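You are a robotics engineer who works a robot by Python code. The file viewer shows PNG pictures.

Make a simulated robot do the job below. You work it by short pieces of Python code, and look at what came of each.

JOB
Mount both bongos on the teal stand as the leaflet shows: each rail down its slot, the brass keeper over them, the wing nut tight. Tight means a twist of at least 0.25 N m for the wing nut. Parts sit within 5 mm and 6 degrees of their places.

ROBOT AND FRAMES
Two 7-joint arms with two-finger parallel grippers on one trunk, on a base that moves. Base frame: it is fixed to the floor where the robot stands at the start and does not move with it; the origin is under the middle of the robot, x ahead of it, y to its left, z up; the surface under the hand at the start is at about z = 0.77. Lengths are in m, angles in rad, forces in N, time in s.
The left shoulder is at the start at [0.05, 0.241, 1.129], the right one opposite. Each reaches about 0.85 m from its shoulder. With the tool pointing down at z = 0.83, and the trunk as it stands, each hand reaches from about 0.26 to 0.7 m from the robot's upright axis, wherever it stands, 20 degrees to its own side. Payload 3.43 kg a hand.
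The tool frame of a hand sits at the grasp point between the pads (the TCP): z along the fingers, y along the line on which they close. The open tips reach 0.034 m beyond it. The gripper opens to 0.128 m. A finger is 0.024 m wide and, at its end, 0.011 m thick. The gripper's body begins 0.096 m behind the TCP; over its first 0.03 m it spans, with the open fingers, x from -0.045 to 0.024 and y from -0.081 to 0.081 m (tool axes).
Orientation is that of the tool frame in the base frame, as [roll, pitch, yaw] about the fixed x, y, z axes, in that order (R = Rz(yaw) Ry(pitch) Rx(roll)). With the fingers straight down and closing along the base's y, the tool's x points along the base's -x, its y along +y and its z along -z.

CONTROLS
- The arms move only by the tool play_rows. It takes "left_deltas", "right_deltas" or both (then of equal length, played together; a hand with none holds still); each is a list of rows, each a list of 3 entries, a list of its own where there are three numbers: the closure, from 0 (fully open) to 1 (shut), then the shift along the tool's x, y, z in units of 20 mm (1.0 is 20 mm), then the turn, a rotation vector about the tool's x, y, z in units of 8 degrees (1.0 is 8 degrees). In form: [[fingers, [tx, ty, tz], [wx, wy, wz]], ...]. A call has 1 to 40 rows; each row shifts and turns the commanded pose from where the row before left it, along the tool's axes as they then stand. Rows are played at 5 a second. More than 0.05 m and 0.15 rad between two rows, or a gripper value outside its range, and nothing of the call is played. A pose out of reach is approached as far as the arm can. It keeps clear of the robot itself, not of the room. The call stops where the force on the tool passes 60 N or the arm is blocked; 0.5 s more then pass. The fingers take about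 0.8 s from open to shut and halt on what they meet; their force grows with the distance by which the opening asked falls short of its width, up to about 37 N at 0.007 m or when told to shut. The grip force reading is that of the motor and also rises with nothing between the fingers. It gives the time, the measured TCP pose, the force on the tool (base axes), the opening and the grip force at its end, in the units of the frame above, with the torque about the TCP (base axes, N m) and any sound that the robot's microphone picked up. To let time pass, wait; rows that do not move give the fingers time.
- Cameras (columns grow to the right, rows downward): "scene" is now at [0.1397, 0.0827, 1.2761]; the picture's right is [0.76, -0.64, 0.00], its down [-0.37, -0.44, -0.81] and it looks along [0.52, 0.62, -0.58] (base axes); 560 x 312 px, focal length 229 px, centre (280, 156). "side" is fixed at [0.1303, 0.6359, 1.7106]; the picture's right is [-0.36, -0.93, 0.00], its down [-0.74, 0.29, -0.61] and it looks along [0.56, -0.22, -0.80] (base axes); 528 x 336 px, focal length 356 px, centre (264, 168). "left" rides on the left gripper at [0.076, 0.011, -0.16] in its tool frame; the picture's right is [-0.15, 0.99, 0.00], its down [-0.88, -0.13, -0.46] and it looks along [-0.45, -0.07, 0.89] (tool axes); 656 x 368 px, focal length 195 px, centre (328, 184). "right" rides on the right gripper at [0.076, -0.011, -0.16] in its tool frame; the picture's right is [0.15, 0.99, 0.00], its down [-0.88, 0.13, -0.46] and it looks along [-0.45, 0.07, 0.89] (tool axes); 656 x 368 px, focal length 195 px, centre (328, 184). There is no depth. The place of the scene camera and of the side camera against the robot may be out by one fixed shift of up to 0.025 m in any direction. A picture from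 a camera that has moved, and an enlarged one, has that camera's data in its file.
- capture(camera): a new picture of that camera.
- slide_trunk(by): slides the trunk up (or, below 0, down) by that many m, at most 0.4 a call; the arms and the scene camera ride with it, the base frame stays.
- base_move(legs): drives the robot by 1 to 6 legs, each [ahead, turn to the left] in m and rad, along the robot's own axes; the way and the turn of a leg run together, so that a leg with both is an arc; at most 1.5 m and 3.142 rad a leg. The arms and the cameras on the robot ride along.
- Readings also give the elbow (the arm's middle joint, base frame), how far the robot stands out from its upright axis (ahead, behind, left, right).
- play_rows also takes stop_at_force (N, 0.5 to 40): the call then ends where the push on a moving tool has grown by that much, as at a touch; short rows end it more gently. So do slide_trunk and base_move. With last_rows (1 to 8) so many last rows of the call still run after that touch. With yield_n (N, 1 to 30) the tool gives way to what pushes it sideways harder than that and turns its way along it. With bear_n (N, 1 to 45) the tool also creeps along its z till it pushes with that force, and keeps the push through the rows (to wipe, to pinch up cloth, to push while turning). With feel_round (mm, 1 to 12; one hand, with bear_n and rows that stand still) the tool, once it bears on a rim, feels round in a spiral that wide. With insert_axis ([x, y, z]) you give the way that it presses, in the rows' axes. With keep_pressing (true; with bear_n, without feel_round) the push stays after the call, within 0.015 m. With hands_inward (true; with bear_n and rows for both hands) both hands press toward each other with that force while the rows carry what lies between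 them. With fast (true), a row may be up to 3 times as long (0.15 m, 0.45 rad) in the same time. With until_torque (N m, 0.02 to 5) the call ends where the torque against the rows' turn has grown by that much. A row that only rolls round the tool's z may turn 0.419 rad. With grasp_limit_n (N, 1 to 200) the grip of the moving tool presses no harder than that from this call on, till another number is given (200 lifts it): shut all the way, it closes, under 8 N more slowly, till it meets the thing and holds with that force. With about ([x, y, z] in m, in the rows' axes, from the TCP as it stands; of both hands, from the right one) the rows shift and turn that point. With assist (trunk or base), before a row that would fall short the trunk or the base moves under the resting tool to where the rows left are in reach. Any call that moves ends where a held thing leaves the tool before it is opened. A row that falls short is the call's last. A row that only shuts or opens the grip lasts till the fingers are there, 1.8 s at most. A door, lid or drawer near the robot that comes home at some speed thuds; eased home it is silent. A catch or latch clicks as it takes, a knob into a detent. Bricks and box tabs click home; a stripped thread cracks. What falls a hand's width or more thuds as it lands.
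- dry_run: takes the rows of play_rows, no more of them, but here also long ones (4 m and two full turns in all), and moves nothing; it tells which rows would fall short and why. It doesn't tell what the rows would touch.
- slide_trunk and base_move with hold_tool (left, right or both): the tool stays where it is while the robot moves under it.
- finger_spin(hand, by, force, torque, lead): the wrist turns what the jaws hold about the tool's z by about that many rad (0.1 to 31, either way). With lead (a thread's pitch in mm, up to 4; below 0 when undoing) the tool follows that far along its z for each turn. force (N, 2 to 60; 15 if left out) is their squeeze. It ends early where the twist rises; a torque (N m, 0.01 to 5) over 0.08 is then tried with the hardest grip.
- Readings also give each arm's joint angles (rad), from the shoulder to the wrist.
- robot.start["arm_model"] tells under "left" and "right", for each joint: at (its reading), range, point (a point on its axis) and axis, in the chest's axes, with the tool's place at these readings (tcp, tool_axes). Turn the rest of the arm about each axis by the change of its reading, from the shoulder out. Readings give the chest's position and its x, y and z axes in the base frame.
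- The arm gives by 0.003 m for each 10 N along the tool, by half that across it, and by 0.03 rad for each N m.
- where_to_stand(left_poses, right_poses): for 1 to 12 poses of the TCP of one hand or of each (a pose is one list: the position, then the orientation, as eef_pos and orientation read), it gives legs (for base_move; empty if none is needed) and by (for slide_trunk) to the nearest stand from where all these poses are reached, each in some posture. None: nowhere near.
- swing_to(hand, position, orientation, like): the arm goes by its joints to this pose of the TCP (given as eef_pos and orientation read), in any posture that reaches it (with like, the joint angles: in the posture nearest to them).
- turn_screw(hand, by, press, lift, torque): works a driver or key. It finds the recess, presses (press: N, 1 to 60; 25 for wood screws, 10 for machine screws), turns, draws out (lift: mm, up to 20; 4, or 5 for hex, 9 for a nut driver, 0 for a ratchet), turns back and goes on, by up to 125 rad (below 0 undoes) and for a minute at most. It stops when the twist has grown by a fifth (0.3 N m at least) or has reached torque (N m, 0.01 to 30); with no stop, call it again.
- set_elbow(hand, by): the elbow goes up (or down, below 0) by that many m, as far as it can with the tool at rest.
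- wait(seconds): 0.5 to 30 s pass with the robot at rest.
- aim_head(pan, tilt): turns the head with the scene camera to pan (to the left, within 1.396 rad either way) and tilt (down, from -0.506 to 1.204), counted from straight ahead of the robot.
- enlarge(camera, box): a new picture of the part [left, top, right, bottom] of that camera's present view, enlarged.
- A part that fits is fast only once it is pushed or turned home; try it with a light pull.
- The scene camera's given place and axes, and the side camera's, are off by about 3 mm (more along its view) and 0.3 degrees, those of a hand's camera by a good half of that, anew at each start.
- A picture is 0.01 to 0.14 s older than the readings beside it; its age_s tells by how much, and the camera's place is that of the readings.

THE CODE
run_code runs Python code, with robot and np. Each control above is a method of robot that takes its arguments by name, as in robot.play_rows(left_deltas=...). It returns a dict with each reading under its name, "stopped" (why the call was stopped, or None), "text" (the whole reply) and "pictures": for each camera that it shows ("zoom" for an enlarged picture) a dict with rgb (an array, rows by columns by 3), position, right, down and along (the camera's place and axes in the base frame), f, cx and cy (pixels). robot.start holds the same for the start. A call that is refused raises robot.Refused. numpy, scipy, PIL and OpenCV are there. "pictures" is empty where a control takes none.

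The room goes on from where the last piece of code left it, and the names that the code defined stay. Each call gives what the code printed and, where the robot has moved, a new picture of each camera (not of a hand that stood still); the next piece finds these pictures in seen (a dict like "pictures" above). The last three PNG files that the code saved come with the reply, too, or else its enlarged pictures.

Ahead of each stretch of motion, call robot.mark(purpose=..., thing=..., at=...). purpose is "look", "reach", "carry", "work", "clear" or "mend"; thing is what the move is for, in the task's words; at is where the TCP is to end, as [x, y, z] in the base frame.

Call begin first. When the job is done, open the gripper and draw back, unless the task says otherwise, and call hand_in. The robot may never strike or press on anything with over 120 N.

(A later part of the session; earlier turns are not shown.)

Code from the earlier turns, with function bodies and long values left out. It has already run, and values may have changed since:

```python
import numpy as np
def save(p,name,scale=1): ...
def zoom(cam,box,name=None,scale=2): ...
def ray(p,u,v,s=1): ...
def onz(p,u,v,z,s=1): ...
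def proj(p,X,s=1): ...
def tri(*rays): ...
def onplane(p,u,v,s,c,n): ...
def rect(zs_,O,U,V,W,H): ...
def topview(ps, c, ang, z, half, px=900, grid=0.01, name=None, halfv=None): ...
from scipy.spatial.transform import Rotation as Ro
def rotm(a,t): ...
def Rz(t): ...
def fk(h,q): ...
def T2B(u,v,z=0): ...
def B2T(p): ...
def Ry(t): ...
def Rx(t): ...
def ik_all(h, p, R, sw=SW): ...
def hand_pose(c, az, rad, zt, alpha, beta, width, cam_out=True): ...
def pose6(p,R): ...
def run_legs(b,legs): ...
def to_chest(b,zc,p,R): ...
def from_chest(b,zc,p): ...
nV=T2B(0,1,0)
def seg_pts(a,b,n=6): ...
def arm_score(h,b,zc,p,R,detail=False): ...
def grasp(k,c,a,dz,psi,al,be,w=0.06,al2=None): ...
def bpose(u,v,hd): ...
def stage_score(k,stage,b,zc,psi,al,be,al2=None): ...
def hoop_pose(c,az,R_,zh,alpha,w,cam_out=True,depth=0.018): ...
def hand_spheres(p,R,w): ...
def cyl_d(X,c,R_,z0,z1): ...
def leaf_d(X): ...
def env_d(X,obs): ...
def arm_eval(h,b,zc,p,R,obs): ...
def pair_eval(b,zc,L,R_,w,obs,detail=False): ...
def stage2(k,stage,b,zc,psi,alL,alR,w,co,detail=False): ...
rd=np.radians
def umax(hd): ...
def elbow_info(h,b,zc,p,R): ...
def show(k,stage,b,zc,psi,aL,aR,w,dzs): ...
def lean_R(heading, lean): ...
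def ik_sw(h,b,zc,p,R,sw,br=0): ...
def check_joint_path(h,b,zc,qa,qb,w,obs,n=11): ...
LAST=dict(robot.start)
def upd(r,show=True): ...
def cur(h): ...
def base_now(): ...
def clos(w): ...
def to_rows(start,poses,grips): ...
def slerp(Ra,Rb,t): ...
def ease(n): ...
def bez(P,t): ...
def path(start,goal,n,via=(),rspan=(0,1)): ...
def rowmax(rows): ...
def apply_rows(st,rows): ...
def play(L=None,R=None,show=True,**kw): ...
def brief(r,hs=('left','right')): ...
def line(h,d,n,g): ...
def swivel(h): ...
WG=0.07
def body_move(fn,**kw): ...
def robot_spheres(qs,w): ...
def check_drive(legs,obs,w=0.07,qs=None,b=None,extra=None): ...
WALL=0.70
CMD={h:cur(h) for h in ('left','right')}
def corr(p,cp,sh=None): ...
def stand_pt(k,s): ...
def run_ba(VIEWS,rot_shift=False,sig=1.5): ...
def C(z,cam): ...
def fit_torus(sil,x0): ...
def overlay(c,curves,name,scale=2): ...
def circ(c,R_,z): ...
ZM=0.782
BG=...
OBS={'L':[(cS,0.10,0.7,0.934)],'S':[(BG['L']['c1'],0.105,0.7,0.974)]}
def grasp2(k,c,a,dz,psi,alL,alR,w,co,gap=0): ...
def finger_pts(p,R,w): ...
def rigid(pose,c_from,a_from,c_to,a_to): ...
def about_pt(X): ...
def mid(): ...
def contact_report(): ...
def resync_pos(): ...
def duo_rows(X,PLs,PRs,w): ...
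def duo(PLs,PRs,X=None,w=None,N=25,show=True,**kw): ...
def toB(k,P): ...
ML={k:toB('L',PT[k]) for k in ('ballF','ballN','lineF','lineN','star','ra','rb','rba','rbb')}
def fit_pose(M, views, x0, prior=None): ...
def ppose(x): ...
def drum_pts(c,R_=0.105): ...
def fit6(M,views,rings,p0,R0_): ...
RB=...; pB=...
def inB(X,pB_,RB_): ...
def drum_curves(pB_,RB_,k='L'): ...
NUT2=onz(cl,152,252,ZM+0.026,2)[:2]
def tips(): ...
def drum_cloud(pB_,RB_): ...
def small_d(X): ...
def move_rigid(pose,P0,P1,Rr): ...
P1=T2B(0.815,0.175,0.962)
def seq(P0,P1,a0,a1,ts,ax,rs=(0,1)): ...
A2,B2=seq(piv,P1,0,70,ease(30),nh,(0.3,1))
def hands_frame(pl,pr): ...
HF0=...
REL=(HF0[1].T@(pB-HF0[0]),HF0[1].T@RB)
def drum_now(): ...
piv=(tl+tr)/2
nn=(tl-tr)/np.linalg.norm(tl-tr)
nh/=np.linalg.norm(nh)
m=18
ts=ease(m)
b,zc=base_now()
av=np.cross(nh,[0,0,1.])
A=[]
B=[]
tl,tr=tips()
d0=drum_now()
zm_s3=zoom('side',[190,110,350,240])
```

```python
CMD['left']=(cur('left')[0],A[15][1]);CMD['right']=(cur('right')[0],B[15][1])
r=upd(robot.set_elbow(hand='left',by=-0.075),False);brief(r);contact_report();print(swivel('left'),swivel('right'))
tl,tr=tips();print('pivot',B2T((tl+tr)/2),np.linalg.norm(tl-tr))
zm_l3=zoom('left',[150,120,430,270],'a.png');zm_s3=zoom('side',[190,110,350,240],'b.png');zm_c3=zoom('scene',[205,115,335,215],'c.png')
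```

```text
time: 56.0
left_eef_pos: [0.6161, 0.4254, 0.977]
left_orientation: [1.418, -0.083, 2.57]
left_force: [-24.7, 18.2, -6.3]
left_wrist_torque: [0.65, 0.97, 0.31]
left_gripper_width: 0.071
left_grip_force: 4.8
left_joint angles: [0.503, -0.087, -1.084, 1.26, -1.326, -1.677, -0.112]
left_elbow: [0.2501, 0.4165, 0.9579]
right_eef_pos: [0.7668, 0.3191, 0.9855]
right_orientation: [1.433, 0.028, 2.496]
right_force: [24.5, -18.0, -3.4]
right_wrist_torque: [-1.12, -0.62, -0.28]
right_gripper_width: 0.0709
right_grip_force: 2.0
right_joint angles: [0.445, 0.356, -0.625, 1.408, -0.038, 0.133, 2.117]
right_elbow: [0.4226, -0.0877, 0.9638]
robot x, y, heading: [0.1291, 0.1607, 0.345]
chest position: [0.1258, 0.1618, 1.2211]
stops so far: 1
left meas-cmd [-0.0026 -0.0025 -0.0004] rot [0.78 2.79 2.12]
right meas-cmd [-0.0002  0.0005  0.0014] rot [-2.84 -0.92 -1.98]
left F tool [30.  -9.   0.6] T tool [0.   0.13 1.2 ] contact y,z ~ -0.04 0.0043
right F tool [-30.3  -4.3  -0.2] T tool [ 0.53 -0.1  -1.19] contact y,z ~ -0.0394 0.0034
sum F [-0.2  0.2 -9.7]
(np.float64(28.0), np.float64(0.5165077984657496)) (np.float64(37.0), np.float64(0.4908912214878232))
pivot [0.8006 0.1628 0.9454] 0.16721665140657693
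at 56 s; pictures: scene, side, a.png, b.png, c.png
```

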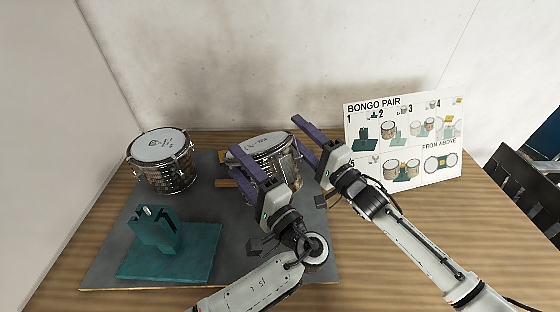

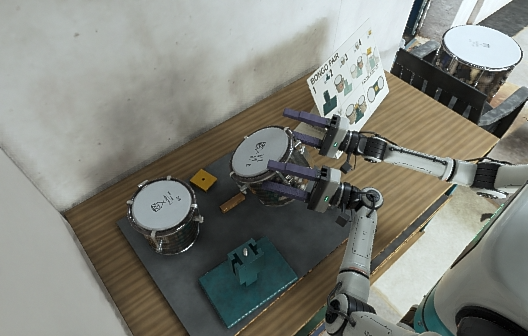

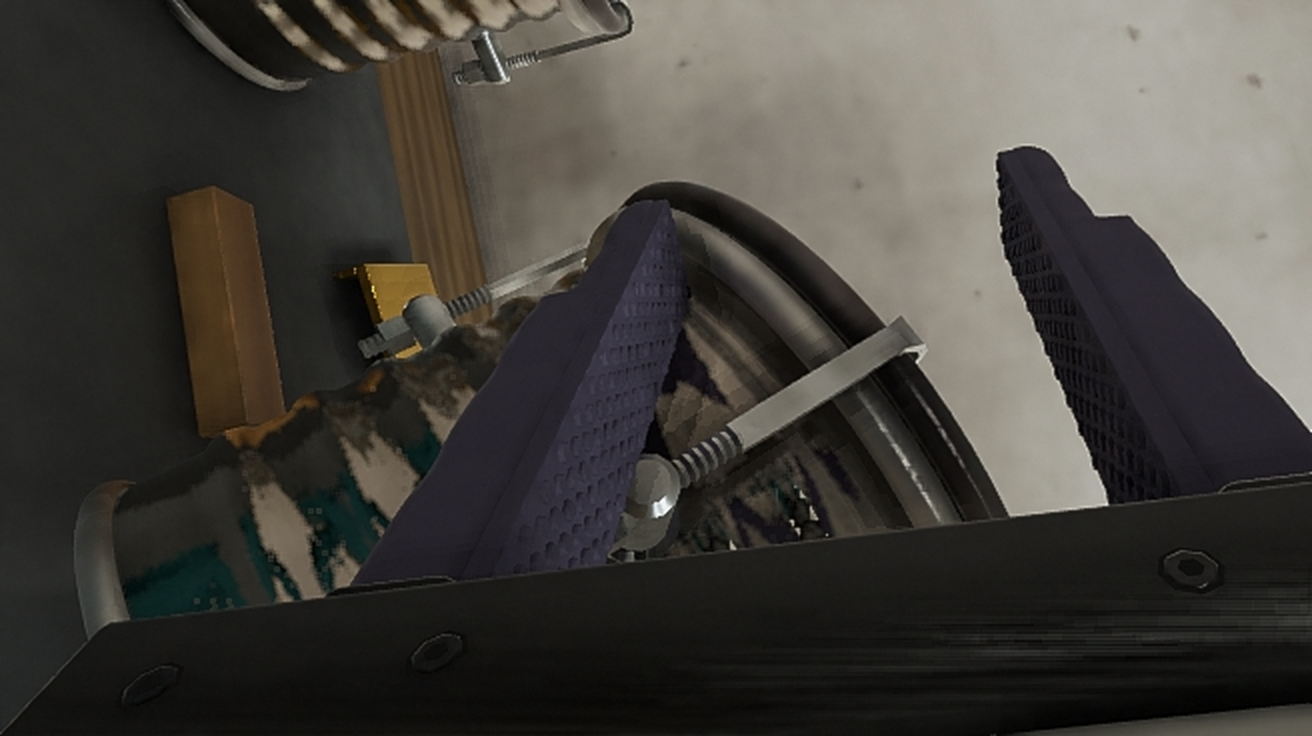

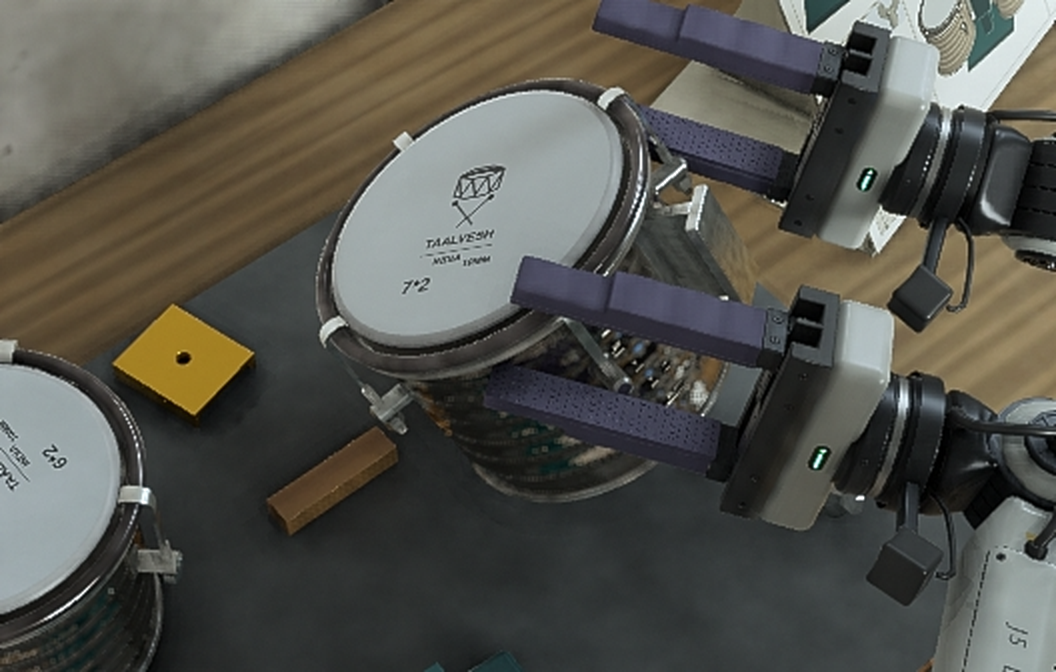

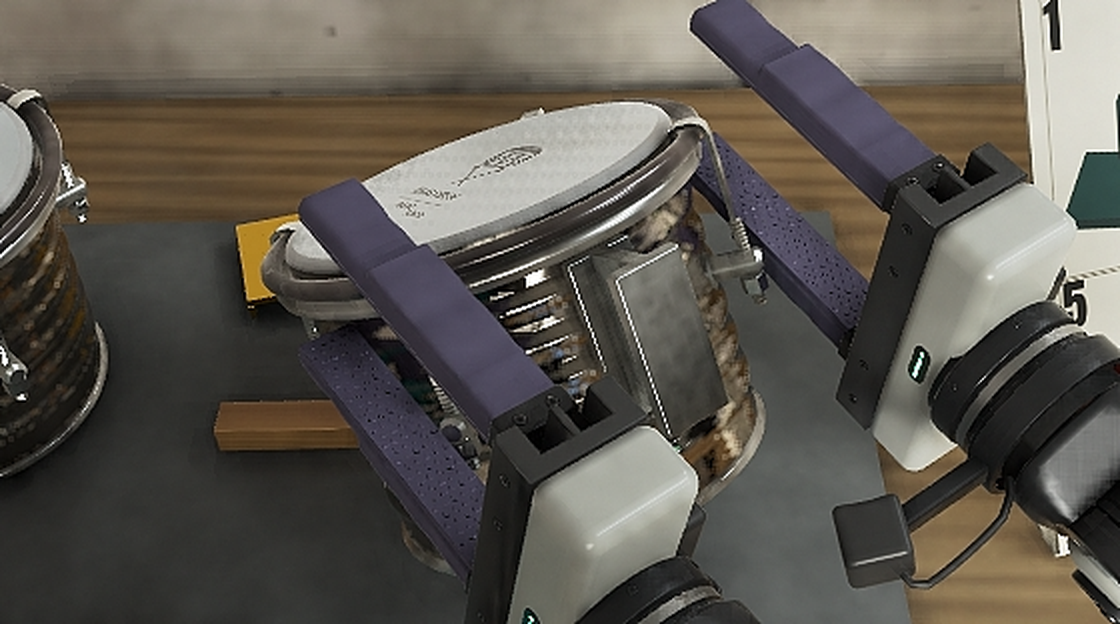

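```python
resync_pos()
x0=np.r_[0,0,0,0,0,0.]
d0=drum_now()
pB2,RB2,e=fit6(ML,[(C(zm_s3,'side'),{'ballF':(456,208),'ballN':(493,198),'lineF':(420,256),'lineN':(491,245),'star':(416,284),'rb':(706,186),'ra':(697,230)}),
 (C(zm_c3,'scene'),{'ra':(616,279),'rb':(678,245),'rba':(672,438),'rbb':(728,403)})],[],*d0)
print(e.round(1));d0=(pB2,RB2);print('tilt',np.degrees(np.arccos(RB2[2,2])),'side',np.degrees(RB2[2,1]))
Xc=drum_cloud(*d0);rim=Xc[Xc[:,2].argmin()];print('rim',B2T(rim),rim[2]-ZM)
ax=np.cross(RB2[:,2],[0,0,1.]);tilt=np.arcsin(np.linalg.norm(ax));ax/=np.linalg.norm(ax)
lug=pB2+RB2@np.array([0.079,0,0.079]);dn=np.array([0,0,ZM-rim[2]])
def arc_pose(f):
    Rr=rotm(ax,tilt*f);Pn=rim+dn+Rr@(lug-rim);Rh=rotm(ax,-rd(9)*f)
    return move_rigid(CMD['left'],lug,Pn,Rh),move_rigid(CMD['right'],lug,Pn,Rh),move_rigid(d0,rim,rim+dn,Rr)
b,zc=base_now()
for f in (0,0.5,1):
    Lh,Rh,d=arc_pose(f);hs=[hand_spheres(*h,WG) for h in (Lh,Rh)]
    print(f,B2T(d[0]),'small %.3f'%small_d(drum_cloud(*d)),'hands env %.3f low %.3f nut'%(min((env_d(X,OBS['L'])-r_).min() for X,r_ in hs),min((X[:,2]-r_).min() for X,r_ in hs)),[round((cyl_d(X,NUT2,0.026,0.7,0.83)-r_).min(),3) for X,r_ in hs],Lh[1][:,2])
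    print('  ',ik_sw('left',b,zc,*Lh,28)[0].round(2),ik_sw('right',b,zc,*Rh,37,1)[0].round(2))
```

```text
[ 0.1 -1.1 -0.7 -0.   0.2  0.6  0.5 -0.1  0.2  0.4  0.1 -0.4 -0.4 -0.5
 -0.2  0.3  0.4  0.5 -1.2  0.1  0.2 -0.4]
tilt 30.090377529922026 side -0.33433859929595283
rim [0.8328 0.1826 0.7838] 0.00177062246185955
0 [0.7675 0.1433 0.826 ] small 0.028 hands env 0.053 low 0.865 nut [np.float64(0.045), np.float64(0.095)] [0.5677 0.806  0.1677]
   [ 0.49 -0.06 -1.09  1.28 -1.34 -1.66 -0.05] [ 0.46  0.34 -0.63  1.35 -0.1   0.21  2.22]
0.5 [0.7604 0.138  0.8048] small 0.030 hands env 0.053 low 0.839 nut [np.float64(0.018), np.float64(0.077)] [0.5736 0.8142 0.0898]
   [ 0.46 -0.09 -1.17  1.25 -1.26 -1.74 -0.01] [ 0.35  0.38 -0.57  1.43 -0.41  0.19  2.5 ]
1 [0.758  0.1363 0.782 ] small 0.010 hands env 0.049 low 0.805 nut [np.float64(0.002), np.float64(0.061)] [0.5759 0.8174 0.0114]
   [ 0.45 -0.13 -1.24  1.17 -1.18 -1.78  0.08] [ 0.27  0.39 -0.54  1.43 -0.61  0.21  2.66]
at 56 s; pictures: none, as the robot has not moved
```

```python
sh=av*0.012+[0,0,-0.004]
A=[(CMD['left'][0]+sh*t,CMD['left'][1]) for t in ease(3)];B=[(CMD['right'][0]+sh*t,CMD['right'][1]) for t in ease(3)]
r=duo(A,B,N=26,show=False);print(r['stopped']);contact_report()
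d0=(d0[0]+av*0.012+dn,d0[1]);rim=rim+av*0.012+dn;lug=lug+av*0.012+dn;dn=np.zeros(3)
def arc_pose(f,f0=0):
    Rr=rotm(ax,tilt*f);Pn=rim+Rr@(lug-rim);Rh=rotm(ax,-rd(11)*(f-f0));P0=rim+rotm(ax,tilt*f0)@(lug-rim)
    return move_rigid(CMD['left'],P0,Pn,Rh),move_rigid(CMD['right'],P0,Pn,Rh)
Q=[arc_pose(f) for f in 0.5*ease(10)]
A=[q[0] for q in Q];B=[q[1] for q in Q]
print(robot.dry_run(left_deltas=to_rows(CMD['left'],A,[clos(WG)]*10),right_deltas=to_rows(CMD['right'],B,[clos(WG)]*10))['text'])
r=duo(A,B,N=15)
zm_l3=zoom('left',[150,120,430,270],'a.png');zm_s3=zoom('side',[190,110,350,240],'b.png');zm_c3=zoom('scene',[205,115,335,215],'c.png')
```

```text
None
left F tool [25.8 -5.2  1.3] T tool [-0.    0.28  1.08] contact y,z ~ -0.0417 0.0108
right F tool [-25.9  -1.6  -1.3] T tool [ 0.58 -0.08 -1.1 ] contact y,z ~ -0.0427 0.0031
sum F [-0.7 -0.5 -4.2]
every row is in reach
time: 59.5
left_eef_pos: [0.5988, 0.4082, 0.9435]
left_orientation: [1.51, -0.059, 2.561]
left_force: [-14.1, 7.5, -1.3]
left_wrist_torque: [0.26, 0.47, 0.45]
left_gripper_width: 0.0699
left_grip_force: 0.5
left_joint angles: [0.431, -0.117, -1.082, 1.26, -1.307, -1.689, -0.066]
left_elbow: [0.2359, 0.404, 0.9458]
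right_eef_pos: [0.7543, 0.3046, 0.9513]
right_orientation: [1.502, 0.006, 2.503]
right_force: [11.3, -9.4, 0.8]
right_wrist_torque: [-0.31, -0.44, -0.47]
right_gripper_width: 0.0703
right_grip_force: 0.1
right_joint angles: [0.4, 0.407, -0.651, 1.431, -0.009, 0.115, 2.128]
right_elbow: [0.4137, -0.1073, 0.9597]
left joints allow a turn about the tool's z of: [3.142, -1.92]
right joints allow a turn about the tool's z of: [1.92, -6.109]
robot x, y, heading: [0.1291, 0.1607, 0.345]
chest position: [0.1248, 0.1617, 1.2218]
stops so far: 1
left meas-cmd [-0.0044 -0.0002  0.0038] rot [0.18 1.45 1.78]
right meas-cmd [0.0009 0.0016 0.0044] rot [-0.89 -0.87 -1.49]
left F tool [15.8 -2.1 -1.6] T tool [0.07 0.41 0.56] contact y,z ~ -0.0356 0.0262
right F tool [-14.7   0.8  -0.8] T tool [-0.01 -0.43 -0.57] contact y,z ~ -0.0388 0.0294
sum F [-2.8 -1.9 -0.5]
at 60 s; pictures: scene, right, left, side, a.png, b.png, c.png
```

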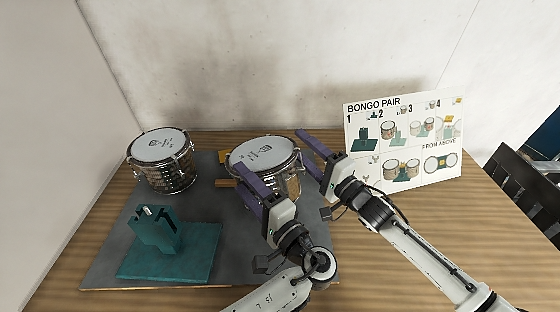

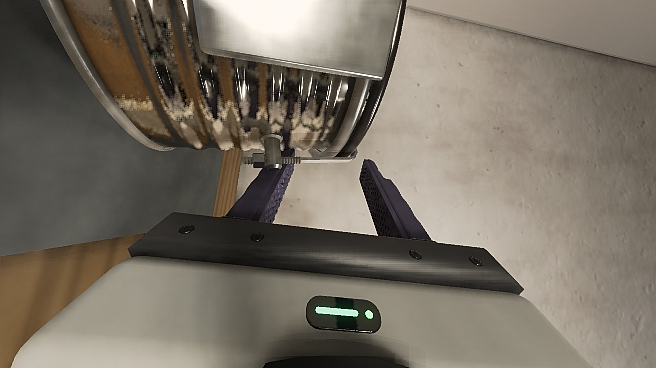

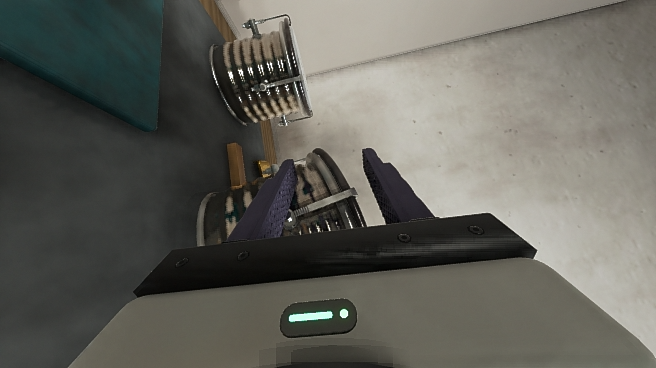

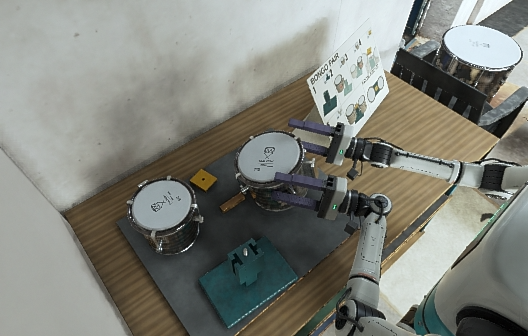

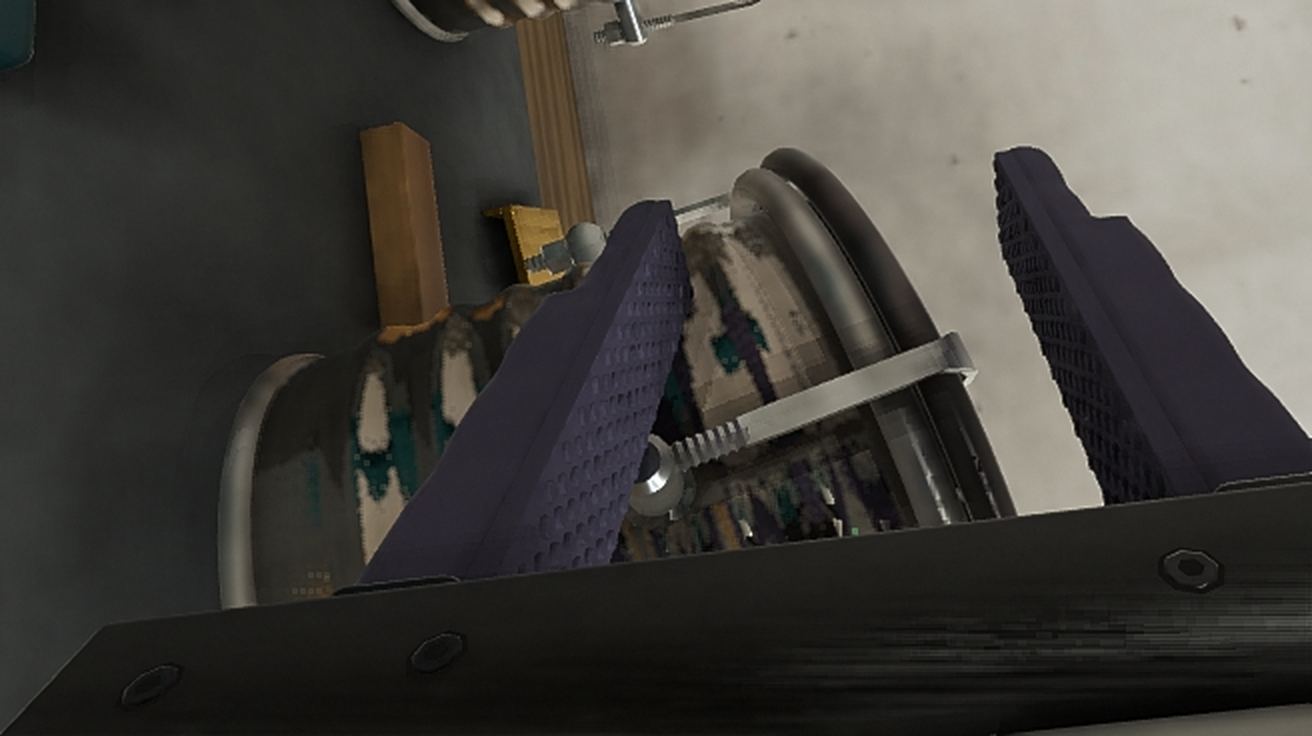

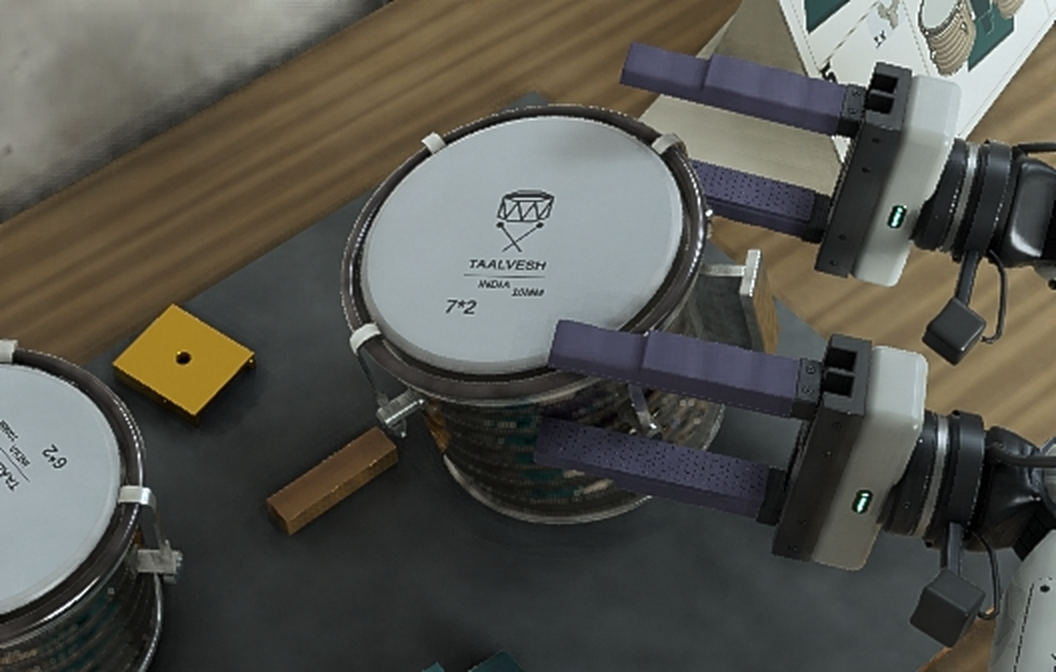

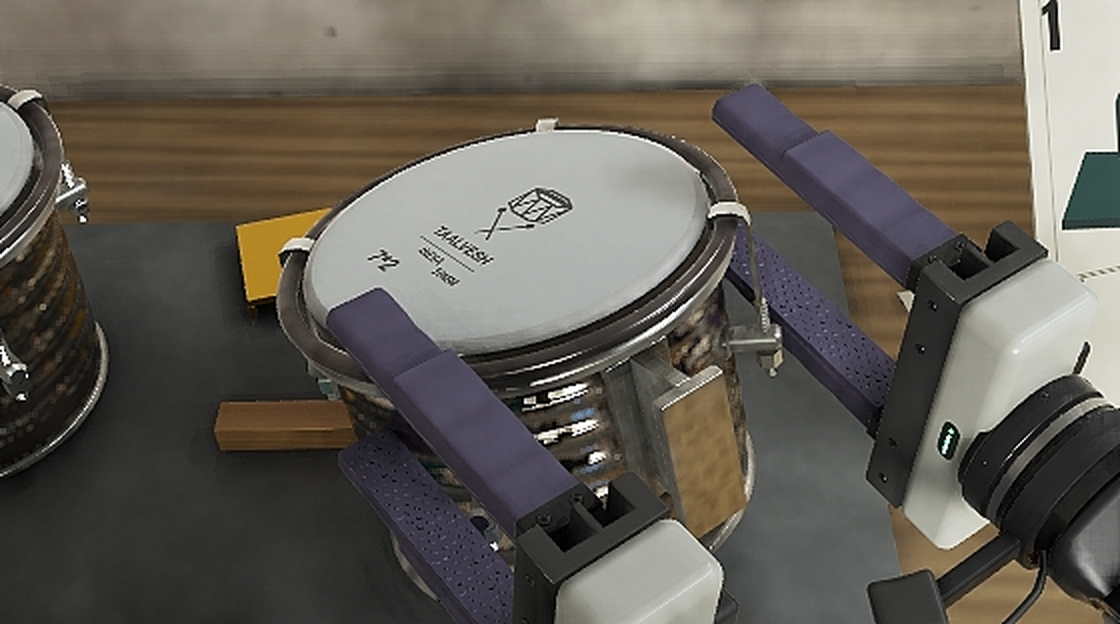

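```python
pB2,RB2,e=fit6(ML,[(C(zm_s3,'side'),{'ballF':(499,225),'ballN':(540,225),'lineF':(465,273),'lineN':(541,276),'star':(461,304),'rb':(760,251),'ra':(753,296)}),
 (C(zm_c3,'scene'),{'ra':(660,405),'rb':(722,372),'rba':(695,543),'rbb':(745,508),'ballF':(501,210),'ballN':(536,226),'lineF':(420,236),'lineN':(475,270)})],[],*d0)
print(e.round(1));d0=(pB2,RB2);print('tilt',np.degrees(np.arccos(RB2[2,2])),'side',np.degrees(RB2[2,1]))
Xc=drum_cloud(*d0);rim=Xc[Xc[:,2].argmin()];print('rim',B2T(rim),rim[2]-ZM)
ax=np.cross(RB2[:,2],[0,0,1.]);tilt=np.arcsin(np.linalg.norm(ax));ax/=np.linalg.norm(ax)
tl,tr=tips();piv=(tl+tr)/2;print(inB(tl,*d0),inB(tr,*d0))
Pn=rim+rotm(ax,tilt)@(piv-rim);print(Pn-piv,B2T(rim+rotm(ax,tilt)@(pB2-rim)))
```

```text
[ 0.9 -0.2  0.2 -0.  -0.3  0.6  1.3  0.1  0.  -0.1 -0.2 -0.4 -1.  -0.7
  0.2  1.1  0.2 -0.2 -2.6  0.   0.  -0.9  0.8  0.2 -1.9  0.1  0.5 -0.
 -0.2  0.1]
tilt 15.960254459263577 side 0.34130211466674354
rim [0.8358 0.2055 0.781 ] -0.0009721530754166485
[ 0.0245 -0.0803  0.0971] [0.0211 0.0869 0.106 ]
[-0.0181 -0.0266 -0.0265] [0.7701 0.147  0.781 ]
at 60 s; pictures: none, as the robot has not moved
```

```python
A=[];B=[]
for f in ease(10):
    Pn=rim+rotm(ax,tilt*f)@(piv-rim)+[0,0,-0.002*f];Rh=rotm(ax,-rd(4)*f)
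    A.append(move_rigid(CMD['left'],piv,Pn,Rh));B.append(move_rigid(CMD['right'],piv,Pn,Rh))
r=duo(A,B,N=15)
zm_s3=zoom('side',[190,110,350,240],'b.png');zm_c3=zoom('scene',[205,115,335,215],'c.png');zm_r3=zoom('right',[0,0,460,258],'a.png')
```

```text
time: 61.9
left_eef_pos: [0.5834, 0.3853, 0.9186]
left_orientation: [1.573, -0.054, 2.548]
left_force: [-11.8, 7.7, 1.7]
left_wrist_torque: [0.3, 0.41, 0.28]
left_gripper_width: 0.0696
left_grip_force: 0.1
left_joint angles: [0.377, -0.157, -1.096, 1.244, -1.3, -1.705, -0.042]
left_elbow: [0.2246, 0.3844, 0.9456]
right_eef_pos: [0.7381, 0.2801, 0.926]
right_orientation: [1.571, 0.011, 2.502]
right_force: [12.8, -8.9, 0.8]
right_wrist_torque: [-0.36, -0.47, -0.36]
right_gripper_width: 0.0699
right_grip_force: 0.1
right_joint angles: [0.333, 0.478, -0.661, 1.501, 0.005, 0.079, 2.131]
right_elbow: [0.4024, -0.134, 0.9619]
left joints allow a turn about the tool's z of: [3.142, 0.0]
right joints allow a turn about the tool's z of: [1.92, -6.283]
robot x, y, heading: [0.1291, 0.1607, 0.345]
chest position: [0.1247, 0.1617, 1.222]
stops so far: 1
left meas-cmd [0.0013 0.0017 0.0014] rot [0.38 1.05 1.16]
right meas-cmd [ 0.0002 -0.0004  0.0011] rot [-0.98 -1.07 -1.48]
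left F tool [14.2  0.9 -0.2] T tool [-0.    0.28  0.51] contact y,z ~ -0.0358 0.0199
right F tool [-15.6   0.6   0.5] T tool [ 0.01 -0.36 -0.59] contact y,z ~ -0.038 0.0231
sum F [ 1.  -1.2  2.5]
at 62 s; pictures: scene, right, left, side, b.png, c.png, a.png
```

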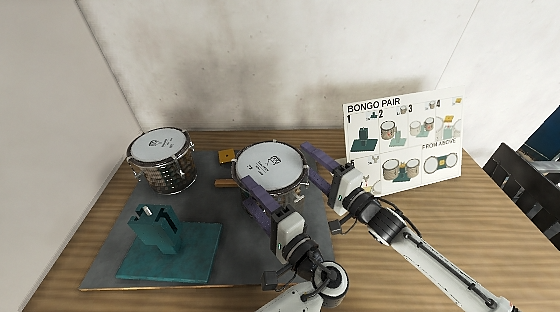

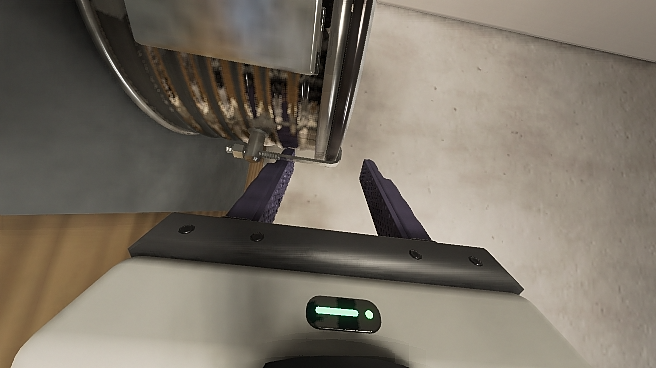

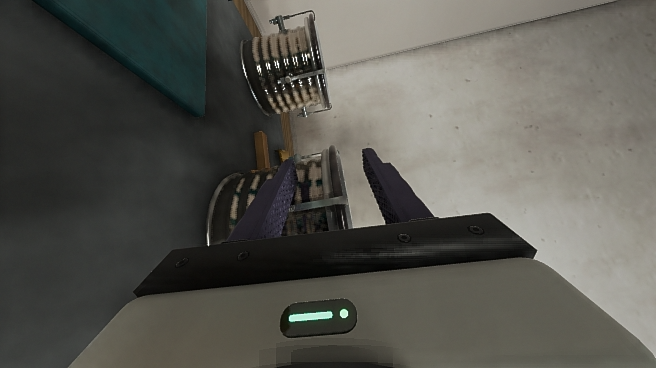

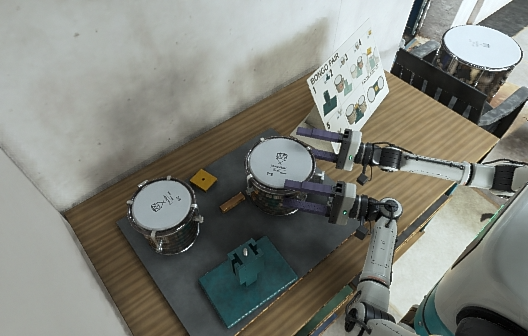

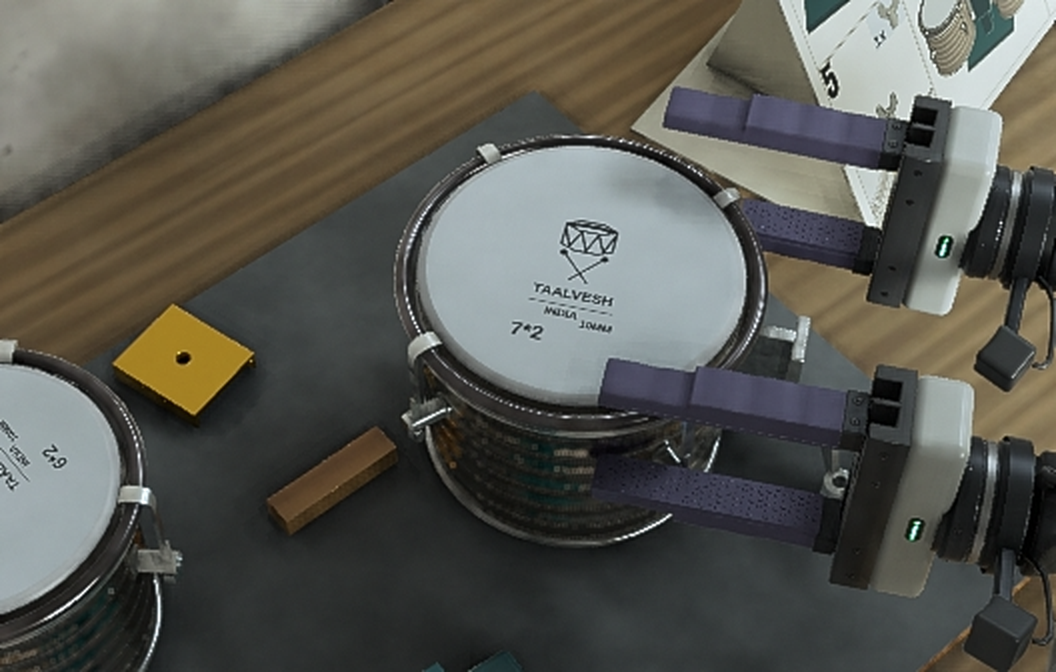

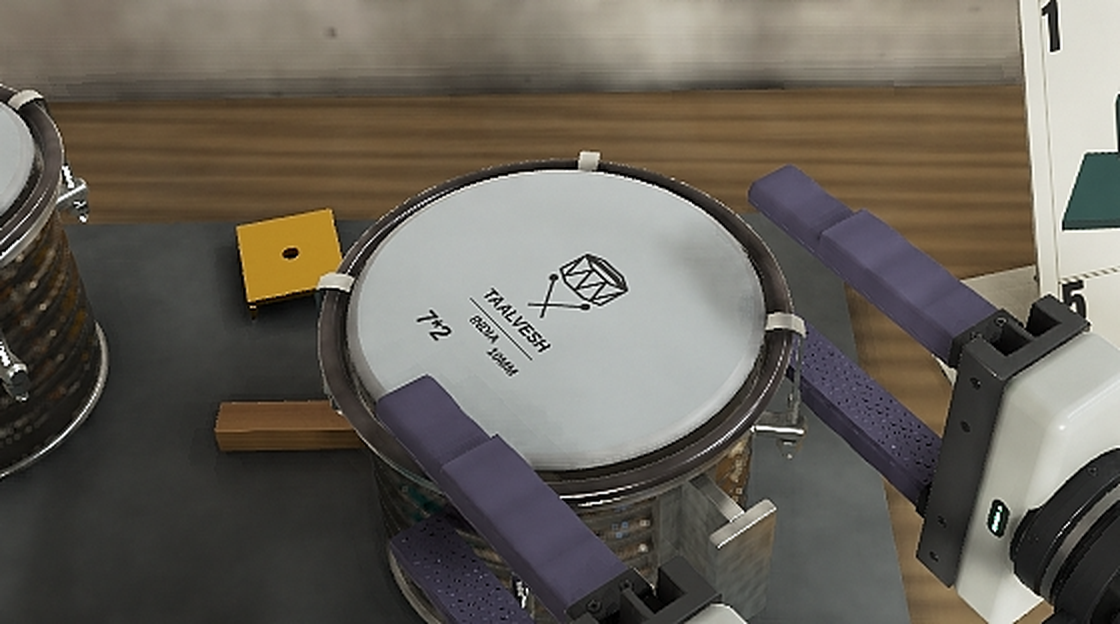

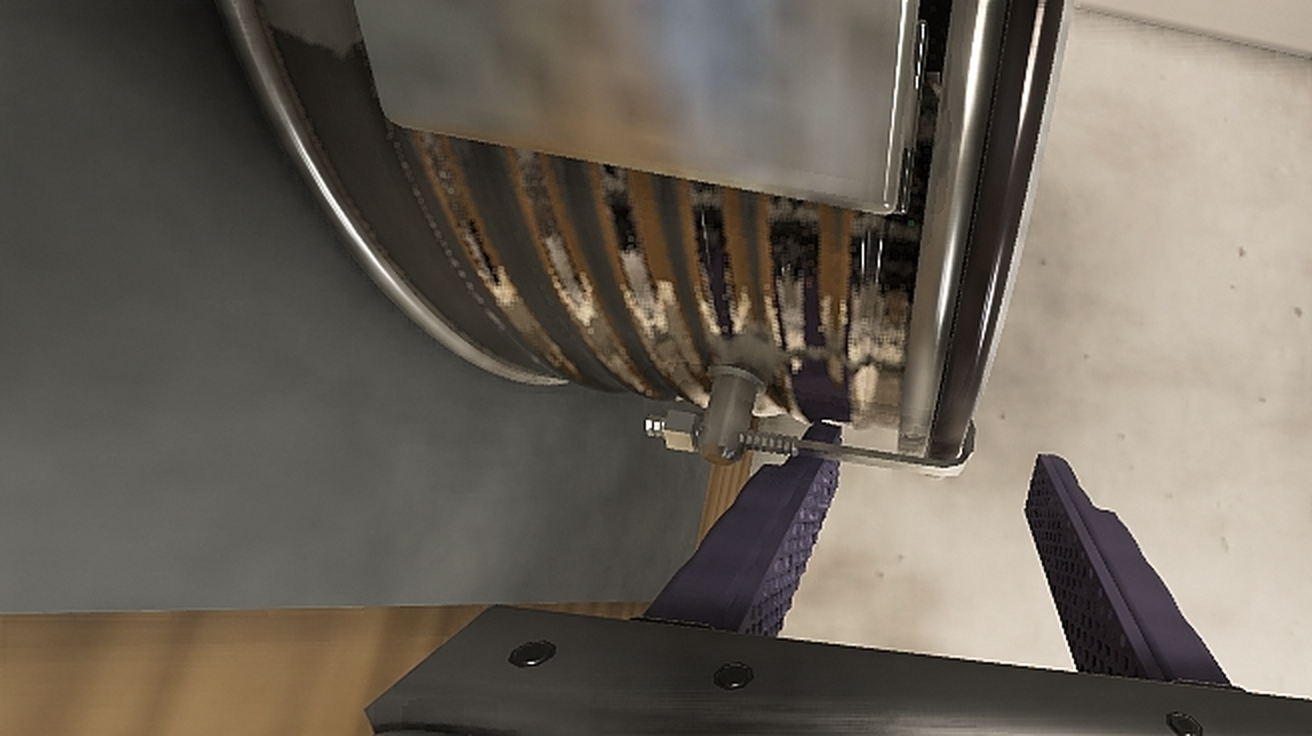

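```python
x,e=fit_pose(ML,[(C(zm_s3,'side'),{'ballF':(564,252),'ballN':(604,260),'lineF':(527,298),'lineN':(613,316),'star':(527,328),'rb':(811,317),'ra':(808,361)}),
 (C(zm_c3,'scene'),{'ra':(719,550),'rb':(776,508),'ballF':(553,277),'ballN':(585,307),'lineF':(470,298),'lineN':(533,360),'star':(437,322)}),(C(zm_r3,'right'),{'rb':(893,213),'rbb':(385,125)})],np.array([*T2B(0.77,0.147,ZM),rd(238),0,0]))
print(ppose(x),B2T(x[:3]),e.round(1));cL2=x[:2].copy();aL2=x[3]
cr=C(zm_r3,'right')
def on_cyl(c,u,v,cen,R_):
    o,d=ray(c,u,v,2);a=d[:2]@d[:2];b_=2*d[:2]@(o[:2]-cen);c_=(o[:2]-cen)@(o[:2]-cen)-R_**2;t=(-b_-np.sqrt(b_*b_-4*a*c_))/2/a;return o+d*t
for nm,uv,R_ in (('ring bottom',(918,250),0.092),('ring top',(965,250),0.095),('hoop low',(972,250),0.098),('hoop top',(1018,250),0.097)): print(nm,on_cyl(cr,*uv,cL2,R_)[2]-ZM)
for h in CMD:
    p,R=cur(h);print(h,Rz(-aL2)@(p-np.array([*cL2,ZM])),Rz(-aL2)@R[:,2])
def pinch(c,az,rface,z,side,short=0.004,cam_out=True):
    # level fingers along the tangent at azimuth az; side=+1 fingers point counter-clockwise (right hand), -1 clockwise (left hand)
    n=np.array([np.cos(az),np.sin(az),0]);t=side*np.array([-np.sin(az),np.cos(az),0]);xx=n if cam_out else -n
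    return np.array([c[0],c[1],z])+n*(rface+0.012)-t*short,np.stack([xx,np.cross(t,xx),t],1)
DL,DR=18,4
def pinchL(c,a,dz): return pinch(c,a+rd(-90-DL),0.0885,ZM+0.141+dz,-1),pinch(c,a+rd(90+DR),0.0885,ZM+0.141+dz,1)
def hand_box(p,R,w):
    L=[(x,y,z) for x in(-0.025,0.025) for y in np.linspace(-0.081,0.081,5) for z in(-0.096,-0.13,-0.16)]+[(-0.046,y,z) for y in(-0.03,0.03) for z in (-0.1,-0.15)]
    L+=[(x,y,z) for x in (0.058,0.106) for y in(-0.035,0.035) for z in(-0.15,-0.195)]
    L+=[(0.045*np.cos(a),0.045*np.sin(a),z) for a in np.linspace(0,6.28,9) for z in(-0.17,-0.2)]+[(0.06*np.cos(a),0.06*np.sin(a),z) for a in np.linspace(0,6.28,9) for z in(-0.236,-0.28)]
    L+=[(x,s*(w/2+y),z) for x in(-0.012,0.012) for s in(-1,1) for y in (0,0.018) for z in np.linspace(0.034,-0.096,5)]
    return p+np.array(L)@R.T
def ik_table(h,b,zc,P,sws=(0,15,30,45,60,75,90),br=0):
    pc,Rc=to_chest(b,zc,*P);o=ik_all(h,pc,Rc,rd(np.array(sws,float)))
    if o is None: print('   ',h,'unreachable');return
    Q,E,mg,W,d=o;print('   ',h,'d %.3f'%d,'margins',dict(zip(sws,mg[br].round(2))),'q@30',Q[br,2].round(2),'wall',(WALL-0.07-from_chest(b,zc,E)@nV).min().round(3))
b,zc=base_now();pv=np.array([*LAST['robot x, y, heading'][:2],0])
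def turned(t): q=pv+Rz(t)@(np.array([b[0],b[1],0])-pv);return np.array([q[0],q[1],b[2]+t])
for nm,bb,c,a,dz in (('pick',b,cL2,aL2,0),('pick up',b,cL2,aL2,0.1),('high 40',turned(rd(40)),BG['L']['c1'],BG['L']['a1'],0.205),('seat 40',turned(rd(40)),BG['L']['c1'],BG['L']['a1'],0.04),('high 45',turned(rd(45)),BG['L']['c1'],BG['L']['a1'],0.205),('seat 45',turned(rd(45)),BG['L']['c1'],BG['L']['a1'],0.04)):
    Lh,Rh=pinchL(c,a,dz);print(nm,'env',[env_d(hand_box(*h,0.05),OBS['L']).min().round(3) for h in(Lh,Rh)],'small',[round(small_d(hand_box(*h,0.05)),3) for h in(Lh,Rh)])
    ik_table('left',bb,zc,Lh);ik_table('right',bb,zc,Rh,br=0);ik_table('right',bb,zc,Rh,br=1)
```

```text
pos [0.6934 0.3861 0.7814] yaw 235.46 tilt [0.35 0.09] [0.7788 0.1529 0.7814] [ 0.6  0.   0.7 -0.2  1.1  0.2 -0.4 -1.2 -0.   0.3 -2.4  0.5 -5.2  0.2
 -0.1 -1.2  0.4  0.7  1.1  1.1  0.4  0.5  0.6  0.5  0.1  0.5 -0.1  1.4
 -0.3  0.1 23.2 -0.5  0.7  0.8 -0.1 -0.4  0.1  0. ]
ring bottom 0.1266066646512385
ring top 0.13616124933379803
hoop low 0.13737920219546973
hoop top 0.14650534341111732
left [ 0.063  -0.0902  0.1366] [-1.     -0.0093 -0.0022]
right [0.062  0.0969 0.144 ] [-0.9993  0.0368 -0.0002]
pick env [np.float64(0.072), np.float64(0.014)] small [np.float64(0.08), np.float64(0.084)]
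    left d 0.469 margins {0: np.float64(0.33), 15: np.float64(0.47), 30: np.float64(0.58), 45: np.float64(0.59), 60: np.float64(0.45), 75: np.float64(0.33), 90: np.float64(0.23)} q@30 [ 0.36  0.18 -0.98  1.52 -1.17 -1.25 -0.01] wall 0.192
    right d 0.533 margins {0: np.float64(-0.12), 15: np.float64(-0.09), 30: np.float64(0.07), 45: np.float64(0.09), 60: np.float64(0.12), 75: np.float64(0.69), 90: np.float64(0.91)} q@30 [ 0.49  0.24 -0.51  1.15  2.19 -0.35  2.94] wall 0.74
    right d 0.533 margins {0: np.float64(0.37), 15: np.float64(0.51), 30: np.float64(0.64), 45: np.float64(0.75), 60: np.float64(0.84), 75: np.float64(0.9), 90: np.float64(0.91)} q@30 [ 0.49  0.24 -0.51  1.15 -0.95  0.35 -0.2 ] wall 0.74
pick up env [np.float64(0.075), np.float64(0.065)] small [np.float64(0.137), np.float64(0.139)]
    left d 0.413 margins {0: np.float64(0.3), 15: np.float64(0.45), 30: np.float64(0.59), 45: np.float64(0.51), 60: np.float64(0.36), 75: np.float64(0.24), 90: np.float64(0.15)} q@30 [ 0.43  0.19 -0.93  1.79 -1.01 -1.33 -0.32] wall 0.171
    right d 0.484 margins {0: np.float64(0.36), 15: np.float64(0.47), 30: np.float64(0.57), 45: np.float64(0.65), 60: np.float64(0.05), 75: np.float64(1.03), 90: np.float64(0.96)} q@30 [ 0.53  0.3  -0.47  1.44  1.38 -0.35 -2.44] wall 0.74
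    right d 0.484 margins {0: np.float64(0.37), 15: np.float64(0.54), 30: np.float64(0.7), 45: np.float64(0.84), 60: np.float64(0.95), 75: np.float64(0.89), 90: np.float64(0.96)} q@30 [ 0.53  0.3  -0.47  1.44 -1.76  0.35  0.71] wall 0.74
high 40 env [np.float64(0.092), np.float64(0.091)] small [np.float64(0.362), np.float64(0.257)]
    left d 0.410 margins {0: np.float64(0.13), 15: np.float64(0.28), 30: np.float64(0.4), 45: np.float64(0.24), 60: np.float64(0.1), 75: np.float64(0.01), 90: np.float64(-0.04)} q@30 [ 0.65  0.02 -0.91  1.8  -0.98 -1.61 -0.56] wall 0.064
    right d 0.500 margins {0: np.float64(0.39), 15: np.float64(0.55), 30: np.float64(0.62), 45: np.float64(0.61), 60: np.float64(0.49), 75: np.float64(-0.04), 90: np.float64(0.44)} q@30 [ 0.79  0.3  -0.44  1.36  1.48 -0.62 -2.38] wall 0.516
    right d 0.500 margins {0: np.float64(0.39), 15: np.float64(0.55), 30: np.float64(0.7), 45: np.float64(0.84), 60: np.float64(0.95), 75: np.float64(1.03), 90: np.float64(0.99)} q@30 [ 0.79  0.3  -0.44  1.36 -1.66  0.62  0.76] wall 0.516
seat 40 env [np.float64(0.06), np.float64(-0.003)] small [np.float64(0.271), np.float64(0.112)]
    left d 0.476 margins {0: np.float64(0.24), 15: np.float64(0.37), 30: np.float64(0.47), 45: np.float64(0.38), 60: np.float64(0.24), 75: np.float64(0.14), 90: np.float64(0.07)} q@30 [ 0.47  0.07 -1.03  1.49 -1.13 -1.48 -0.11] wall 0.099
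    right d 0.555 margins {0: np.float64(-0.11), 15: np.float64(-0.13), 30: np.float64(-0.07), 45: np.float64(0.09), 60: np.float64(-0.05), 75: np.float64(-0.01), 90: np.float64(0.44)} q@30 [ 0.66  0.23 -0.48  0.99  2.09 -0.59  3.07] wall 0.535
    right d 0.555 margins {0: np.float64(0.39), 15: np.float64(0.51), 30: np.float64(0.63), 45: np.float64(0.73), 60: np.float64(0.81), 75: np.float64(0.86), 90: np.float64(0.88)} q@30 [ 0.66  0.23 -0.48  0.99 -1.06  0.59 -0.07] wall 0.535
high 45 env [np.float64(0.092), np.float64(0.091)] small [np.float64(0.362), np.float64(0.257)]
    left d 0.429 margins {0: np.float64(0.07), 15: np.float64(0.22), 30: np.float64(0.34), 45: np.float64(0.29), 60: np.float64(0.16), 75: np.float64(0.07), 90: np.float64(0.03)} q@30 [ 0.68 -0.06 -0.95  1.72 -0.96 -1.56 -0.53] wall 0.079
    right d 0.480 margins {0: np.float64(0.45), 15: np.float64(0.62), 30: np.float64(0.69), 45: np.float64(0.72), 60: np.float64(0.64), 75: np.float64(0.09), 90: np.float64(0.64)} q@30 [ 0.7   0.39 -0.34  1.47  1.42 -0.63 -2.31] wall 0.51
    right d 0.480 margins {0: np.float64(0.45), 15: np.float64(0.62), 30: np.float64(0.79), 45: np.float64(0.94), 60: np.float64(1.05), 75: np.float64(1.05), 90: np.float64(1.02)} q@30 [ 0.7   0.39 -0.34  1.47 -1.72  0.63  0.83] wall 0.51
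seat 45 env [np.float64(0.06), np.float64(-0.003)] small [np.float64(0.271), np.float64(0.112)]
    left d 0.492 margins {0: np.float64(0.19), 15: np.float64(0.3), 30: np.float64(0.4), 45: np.float64(0.43), 60: np.float64(0.3), 75: np.float64(0.2), 90: np.float64(0.14)} q@30 [ 0.51 -0.   -1.08  1.4  -1.12 -1.43 -0.09] wall 0.116
    right d 0.537 margins {0: np.float64(-0.05), 15: np.float64(-0.06), 30: np.float64(-0.13), 45: np.float64(0.02), 60: np.float64(-0.03), 75: np.float64(0.04), 90: np.float64(0.53)} q@30 [ 0.56  0.31 -0.39  1.13  2.01 -0.56 -3.13] wall 0.533
    right d 0.537 margins {0: np.float64(0.44), 15: np.float64(0.58), 30: np.float64(0.71), 45: np.float64(0.83), 60: np.float64(0.93), 75: np.float64(1.0), 90: np.float64(1.02)} q@30 [ 0.56  0.31 -0.39  1.13 -1.13  0.56  0.01] wall 0.533
at 62 s; pictures: none, as the robot has not moved
```

```python
DL,DR=18,0;WP=0.05
def pinchL(c,a,dz): return pinch(c,a+rd(-90-DL),0.0885,ZM+0.1395+dz,-1),pinch(c,a+rd(90+DR),0.0885,ZM+0.1395+dz,1)
KL,KR=pinchL(cL2,aL2,0)
def bw(x_,y_,z_): return np.array([*cL2,ZM])+Rz(aL2)@np.array([x_,y_,z_])
nB=Rz(aL2)[:,1]
CMD['left']=(cur('left')[0]+nB*0.003,CMD['left'][1]);CMD['right']=(cur('right')[0]-nB*0.003,CMD['right'][1])
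Rin=KR[1]@Rz(np.pi)
backR=(bw(0.135,0.106,0.145),Rin)
PR1=path(CMD['right'],backR,6,via=[bw(0.065,0.112,0.144)])
PR2=[(backR[0],Rin@Rz(-np.pi*t)) for t in np.arange(1,9)/8]
preL=(KL[0]+KL[1][:,0]*0.004,KL[1])
PL1=path(CMD['left'],preL,14,via=[bw(0.064,-0.118,0.138),bw(0.01,-0.110,0.139)],rspan=(0.15,0.9))
def lower_finger_gap(p,R,w,c,a,rs=0.0865):
    X=finger_pts(p,R,w);q=(X-np.array([*c,ZM]))@Rz(a);low=q[q[:,2]<0.13]
    lugs=np.array([[0.076*i,0.076*j] for i in(1,-1) for j in(1,-1)])*rs/0.0865
    return (np.hypot(low[:,0],low[:,1])-rs).min(),np.linalg.norm(low[:,None,:2]-lugs[None],axis=-1).min()-0.006
for P in PL1: print(np.round(lower_finger_gap(*P,WP,cL2,aL2),4),end=' ')
print()
for P in PR1+PR2: X=hand_box(*P,WP);print('env %.3f small %.3f low %.3f drum %.3f'%(env_d(X,OBS['L']).min(),small_d(X),X[:,2].min(),np.linalg.norm(X[:,None]-drum_cloud(np.array([*cL2,ZM]),Rz(aL2))[None],axis=-1).min()),'hh %.3f'%min(np.linalg.norm(X[:,None]-hand_box(*Q,WP)[None],axis=-1).min() for Q in PL1[::4]))
rl=to_rows(CMD['left'],PL1,[clos(WG)]*3+[clos(WP)]*11);rr_=to_rows(CMD['right'],PR1+PR2,[clos(WG)]*3+[clos(WP)]*11)
for row in rr_[6:]: row[1]=[0,0,0];row[2][0]=row[2][1]=0
print(rowmax(rl),rowmax(rr_));print(robot.dry_run(left_deltas=rl,right_deltas=rr_)['text'])
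```

```text
[-0.0027 -0.0023] [0.0007 0.0014] [0.0042 0.0054] [0.0062 0.0101] [0.007  0.0144] [0.0068 0.0182] [0.0059 0.0218] [0.005  0.0251] [0.0046 0.0284] [0.0046 0.0316] [0.0047 0.0308] [0.0051 0.0231] [0.0057 0.017 ] [0.006  0.0131] 
env 0.062 small 0.067 low 0.844 drum 0.012 hh 0.037
env 0.059 small 0.070 low 0.845 drum 0.016 hh 0.042
env 0.060 small 0.077 low 0.845 drum 0.017 hh 0.046
env 0.069 small 0.085 low 0.845 drum 0.023 hh 0.042
env 0.072 small 0.093 low 0.846 drum 0.021 hh 0.045
env 0.073 small 0.099 low 0.846 drum 0.027 hh 0.043
env 0.061 small 0.107 low 0.843 drum 0.034 hh 0.031
env 0.053 small 0.110 low 0.827 drum 0.026 hh 0.057
env 0.051 small 0.109 low 0.816 drum 0.018 hh 0.058
env 0.051 small 0.092 low 0.821 drum 0.019 hh 0.060
env 0.054 small 0.080 low 0.816 drum 0.018 hh 0.055
env 0.064 small 0.084 low 0.827 drum 0.025 hh 0.070
env 0.079 small 0.081 low 0.843 drum 0.030 hh 0.086
env 0.073 small 0.099 low 0.846 drum 0.027 hh 0.085
(np.float64(0.01144539221834119), np.float64(0.03961459213048863)) (np.float64(0.02030504206070843), np.float64(0.39269908169872425))
every row is in reach
at 62 s; pictures: scene, side
```

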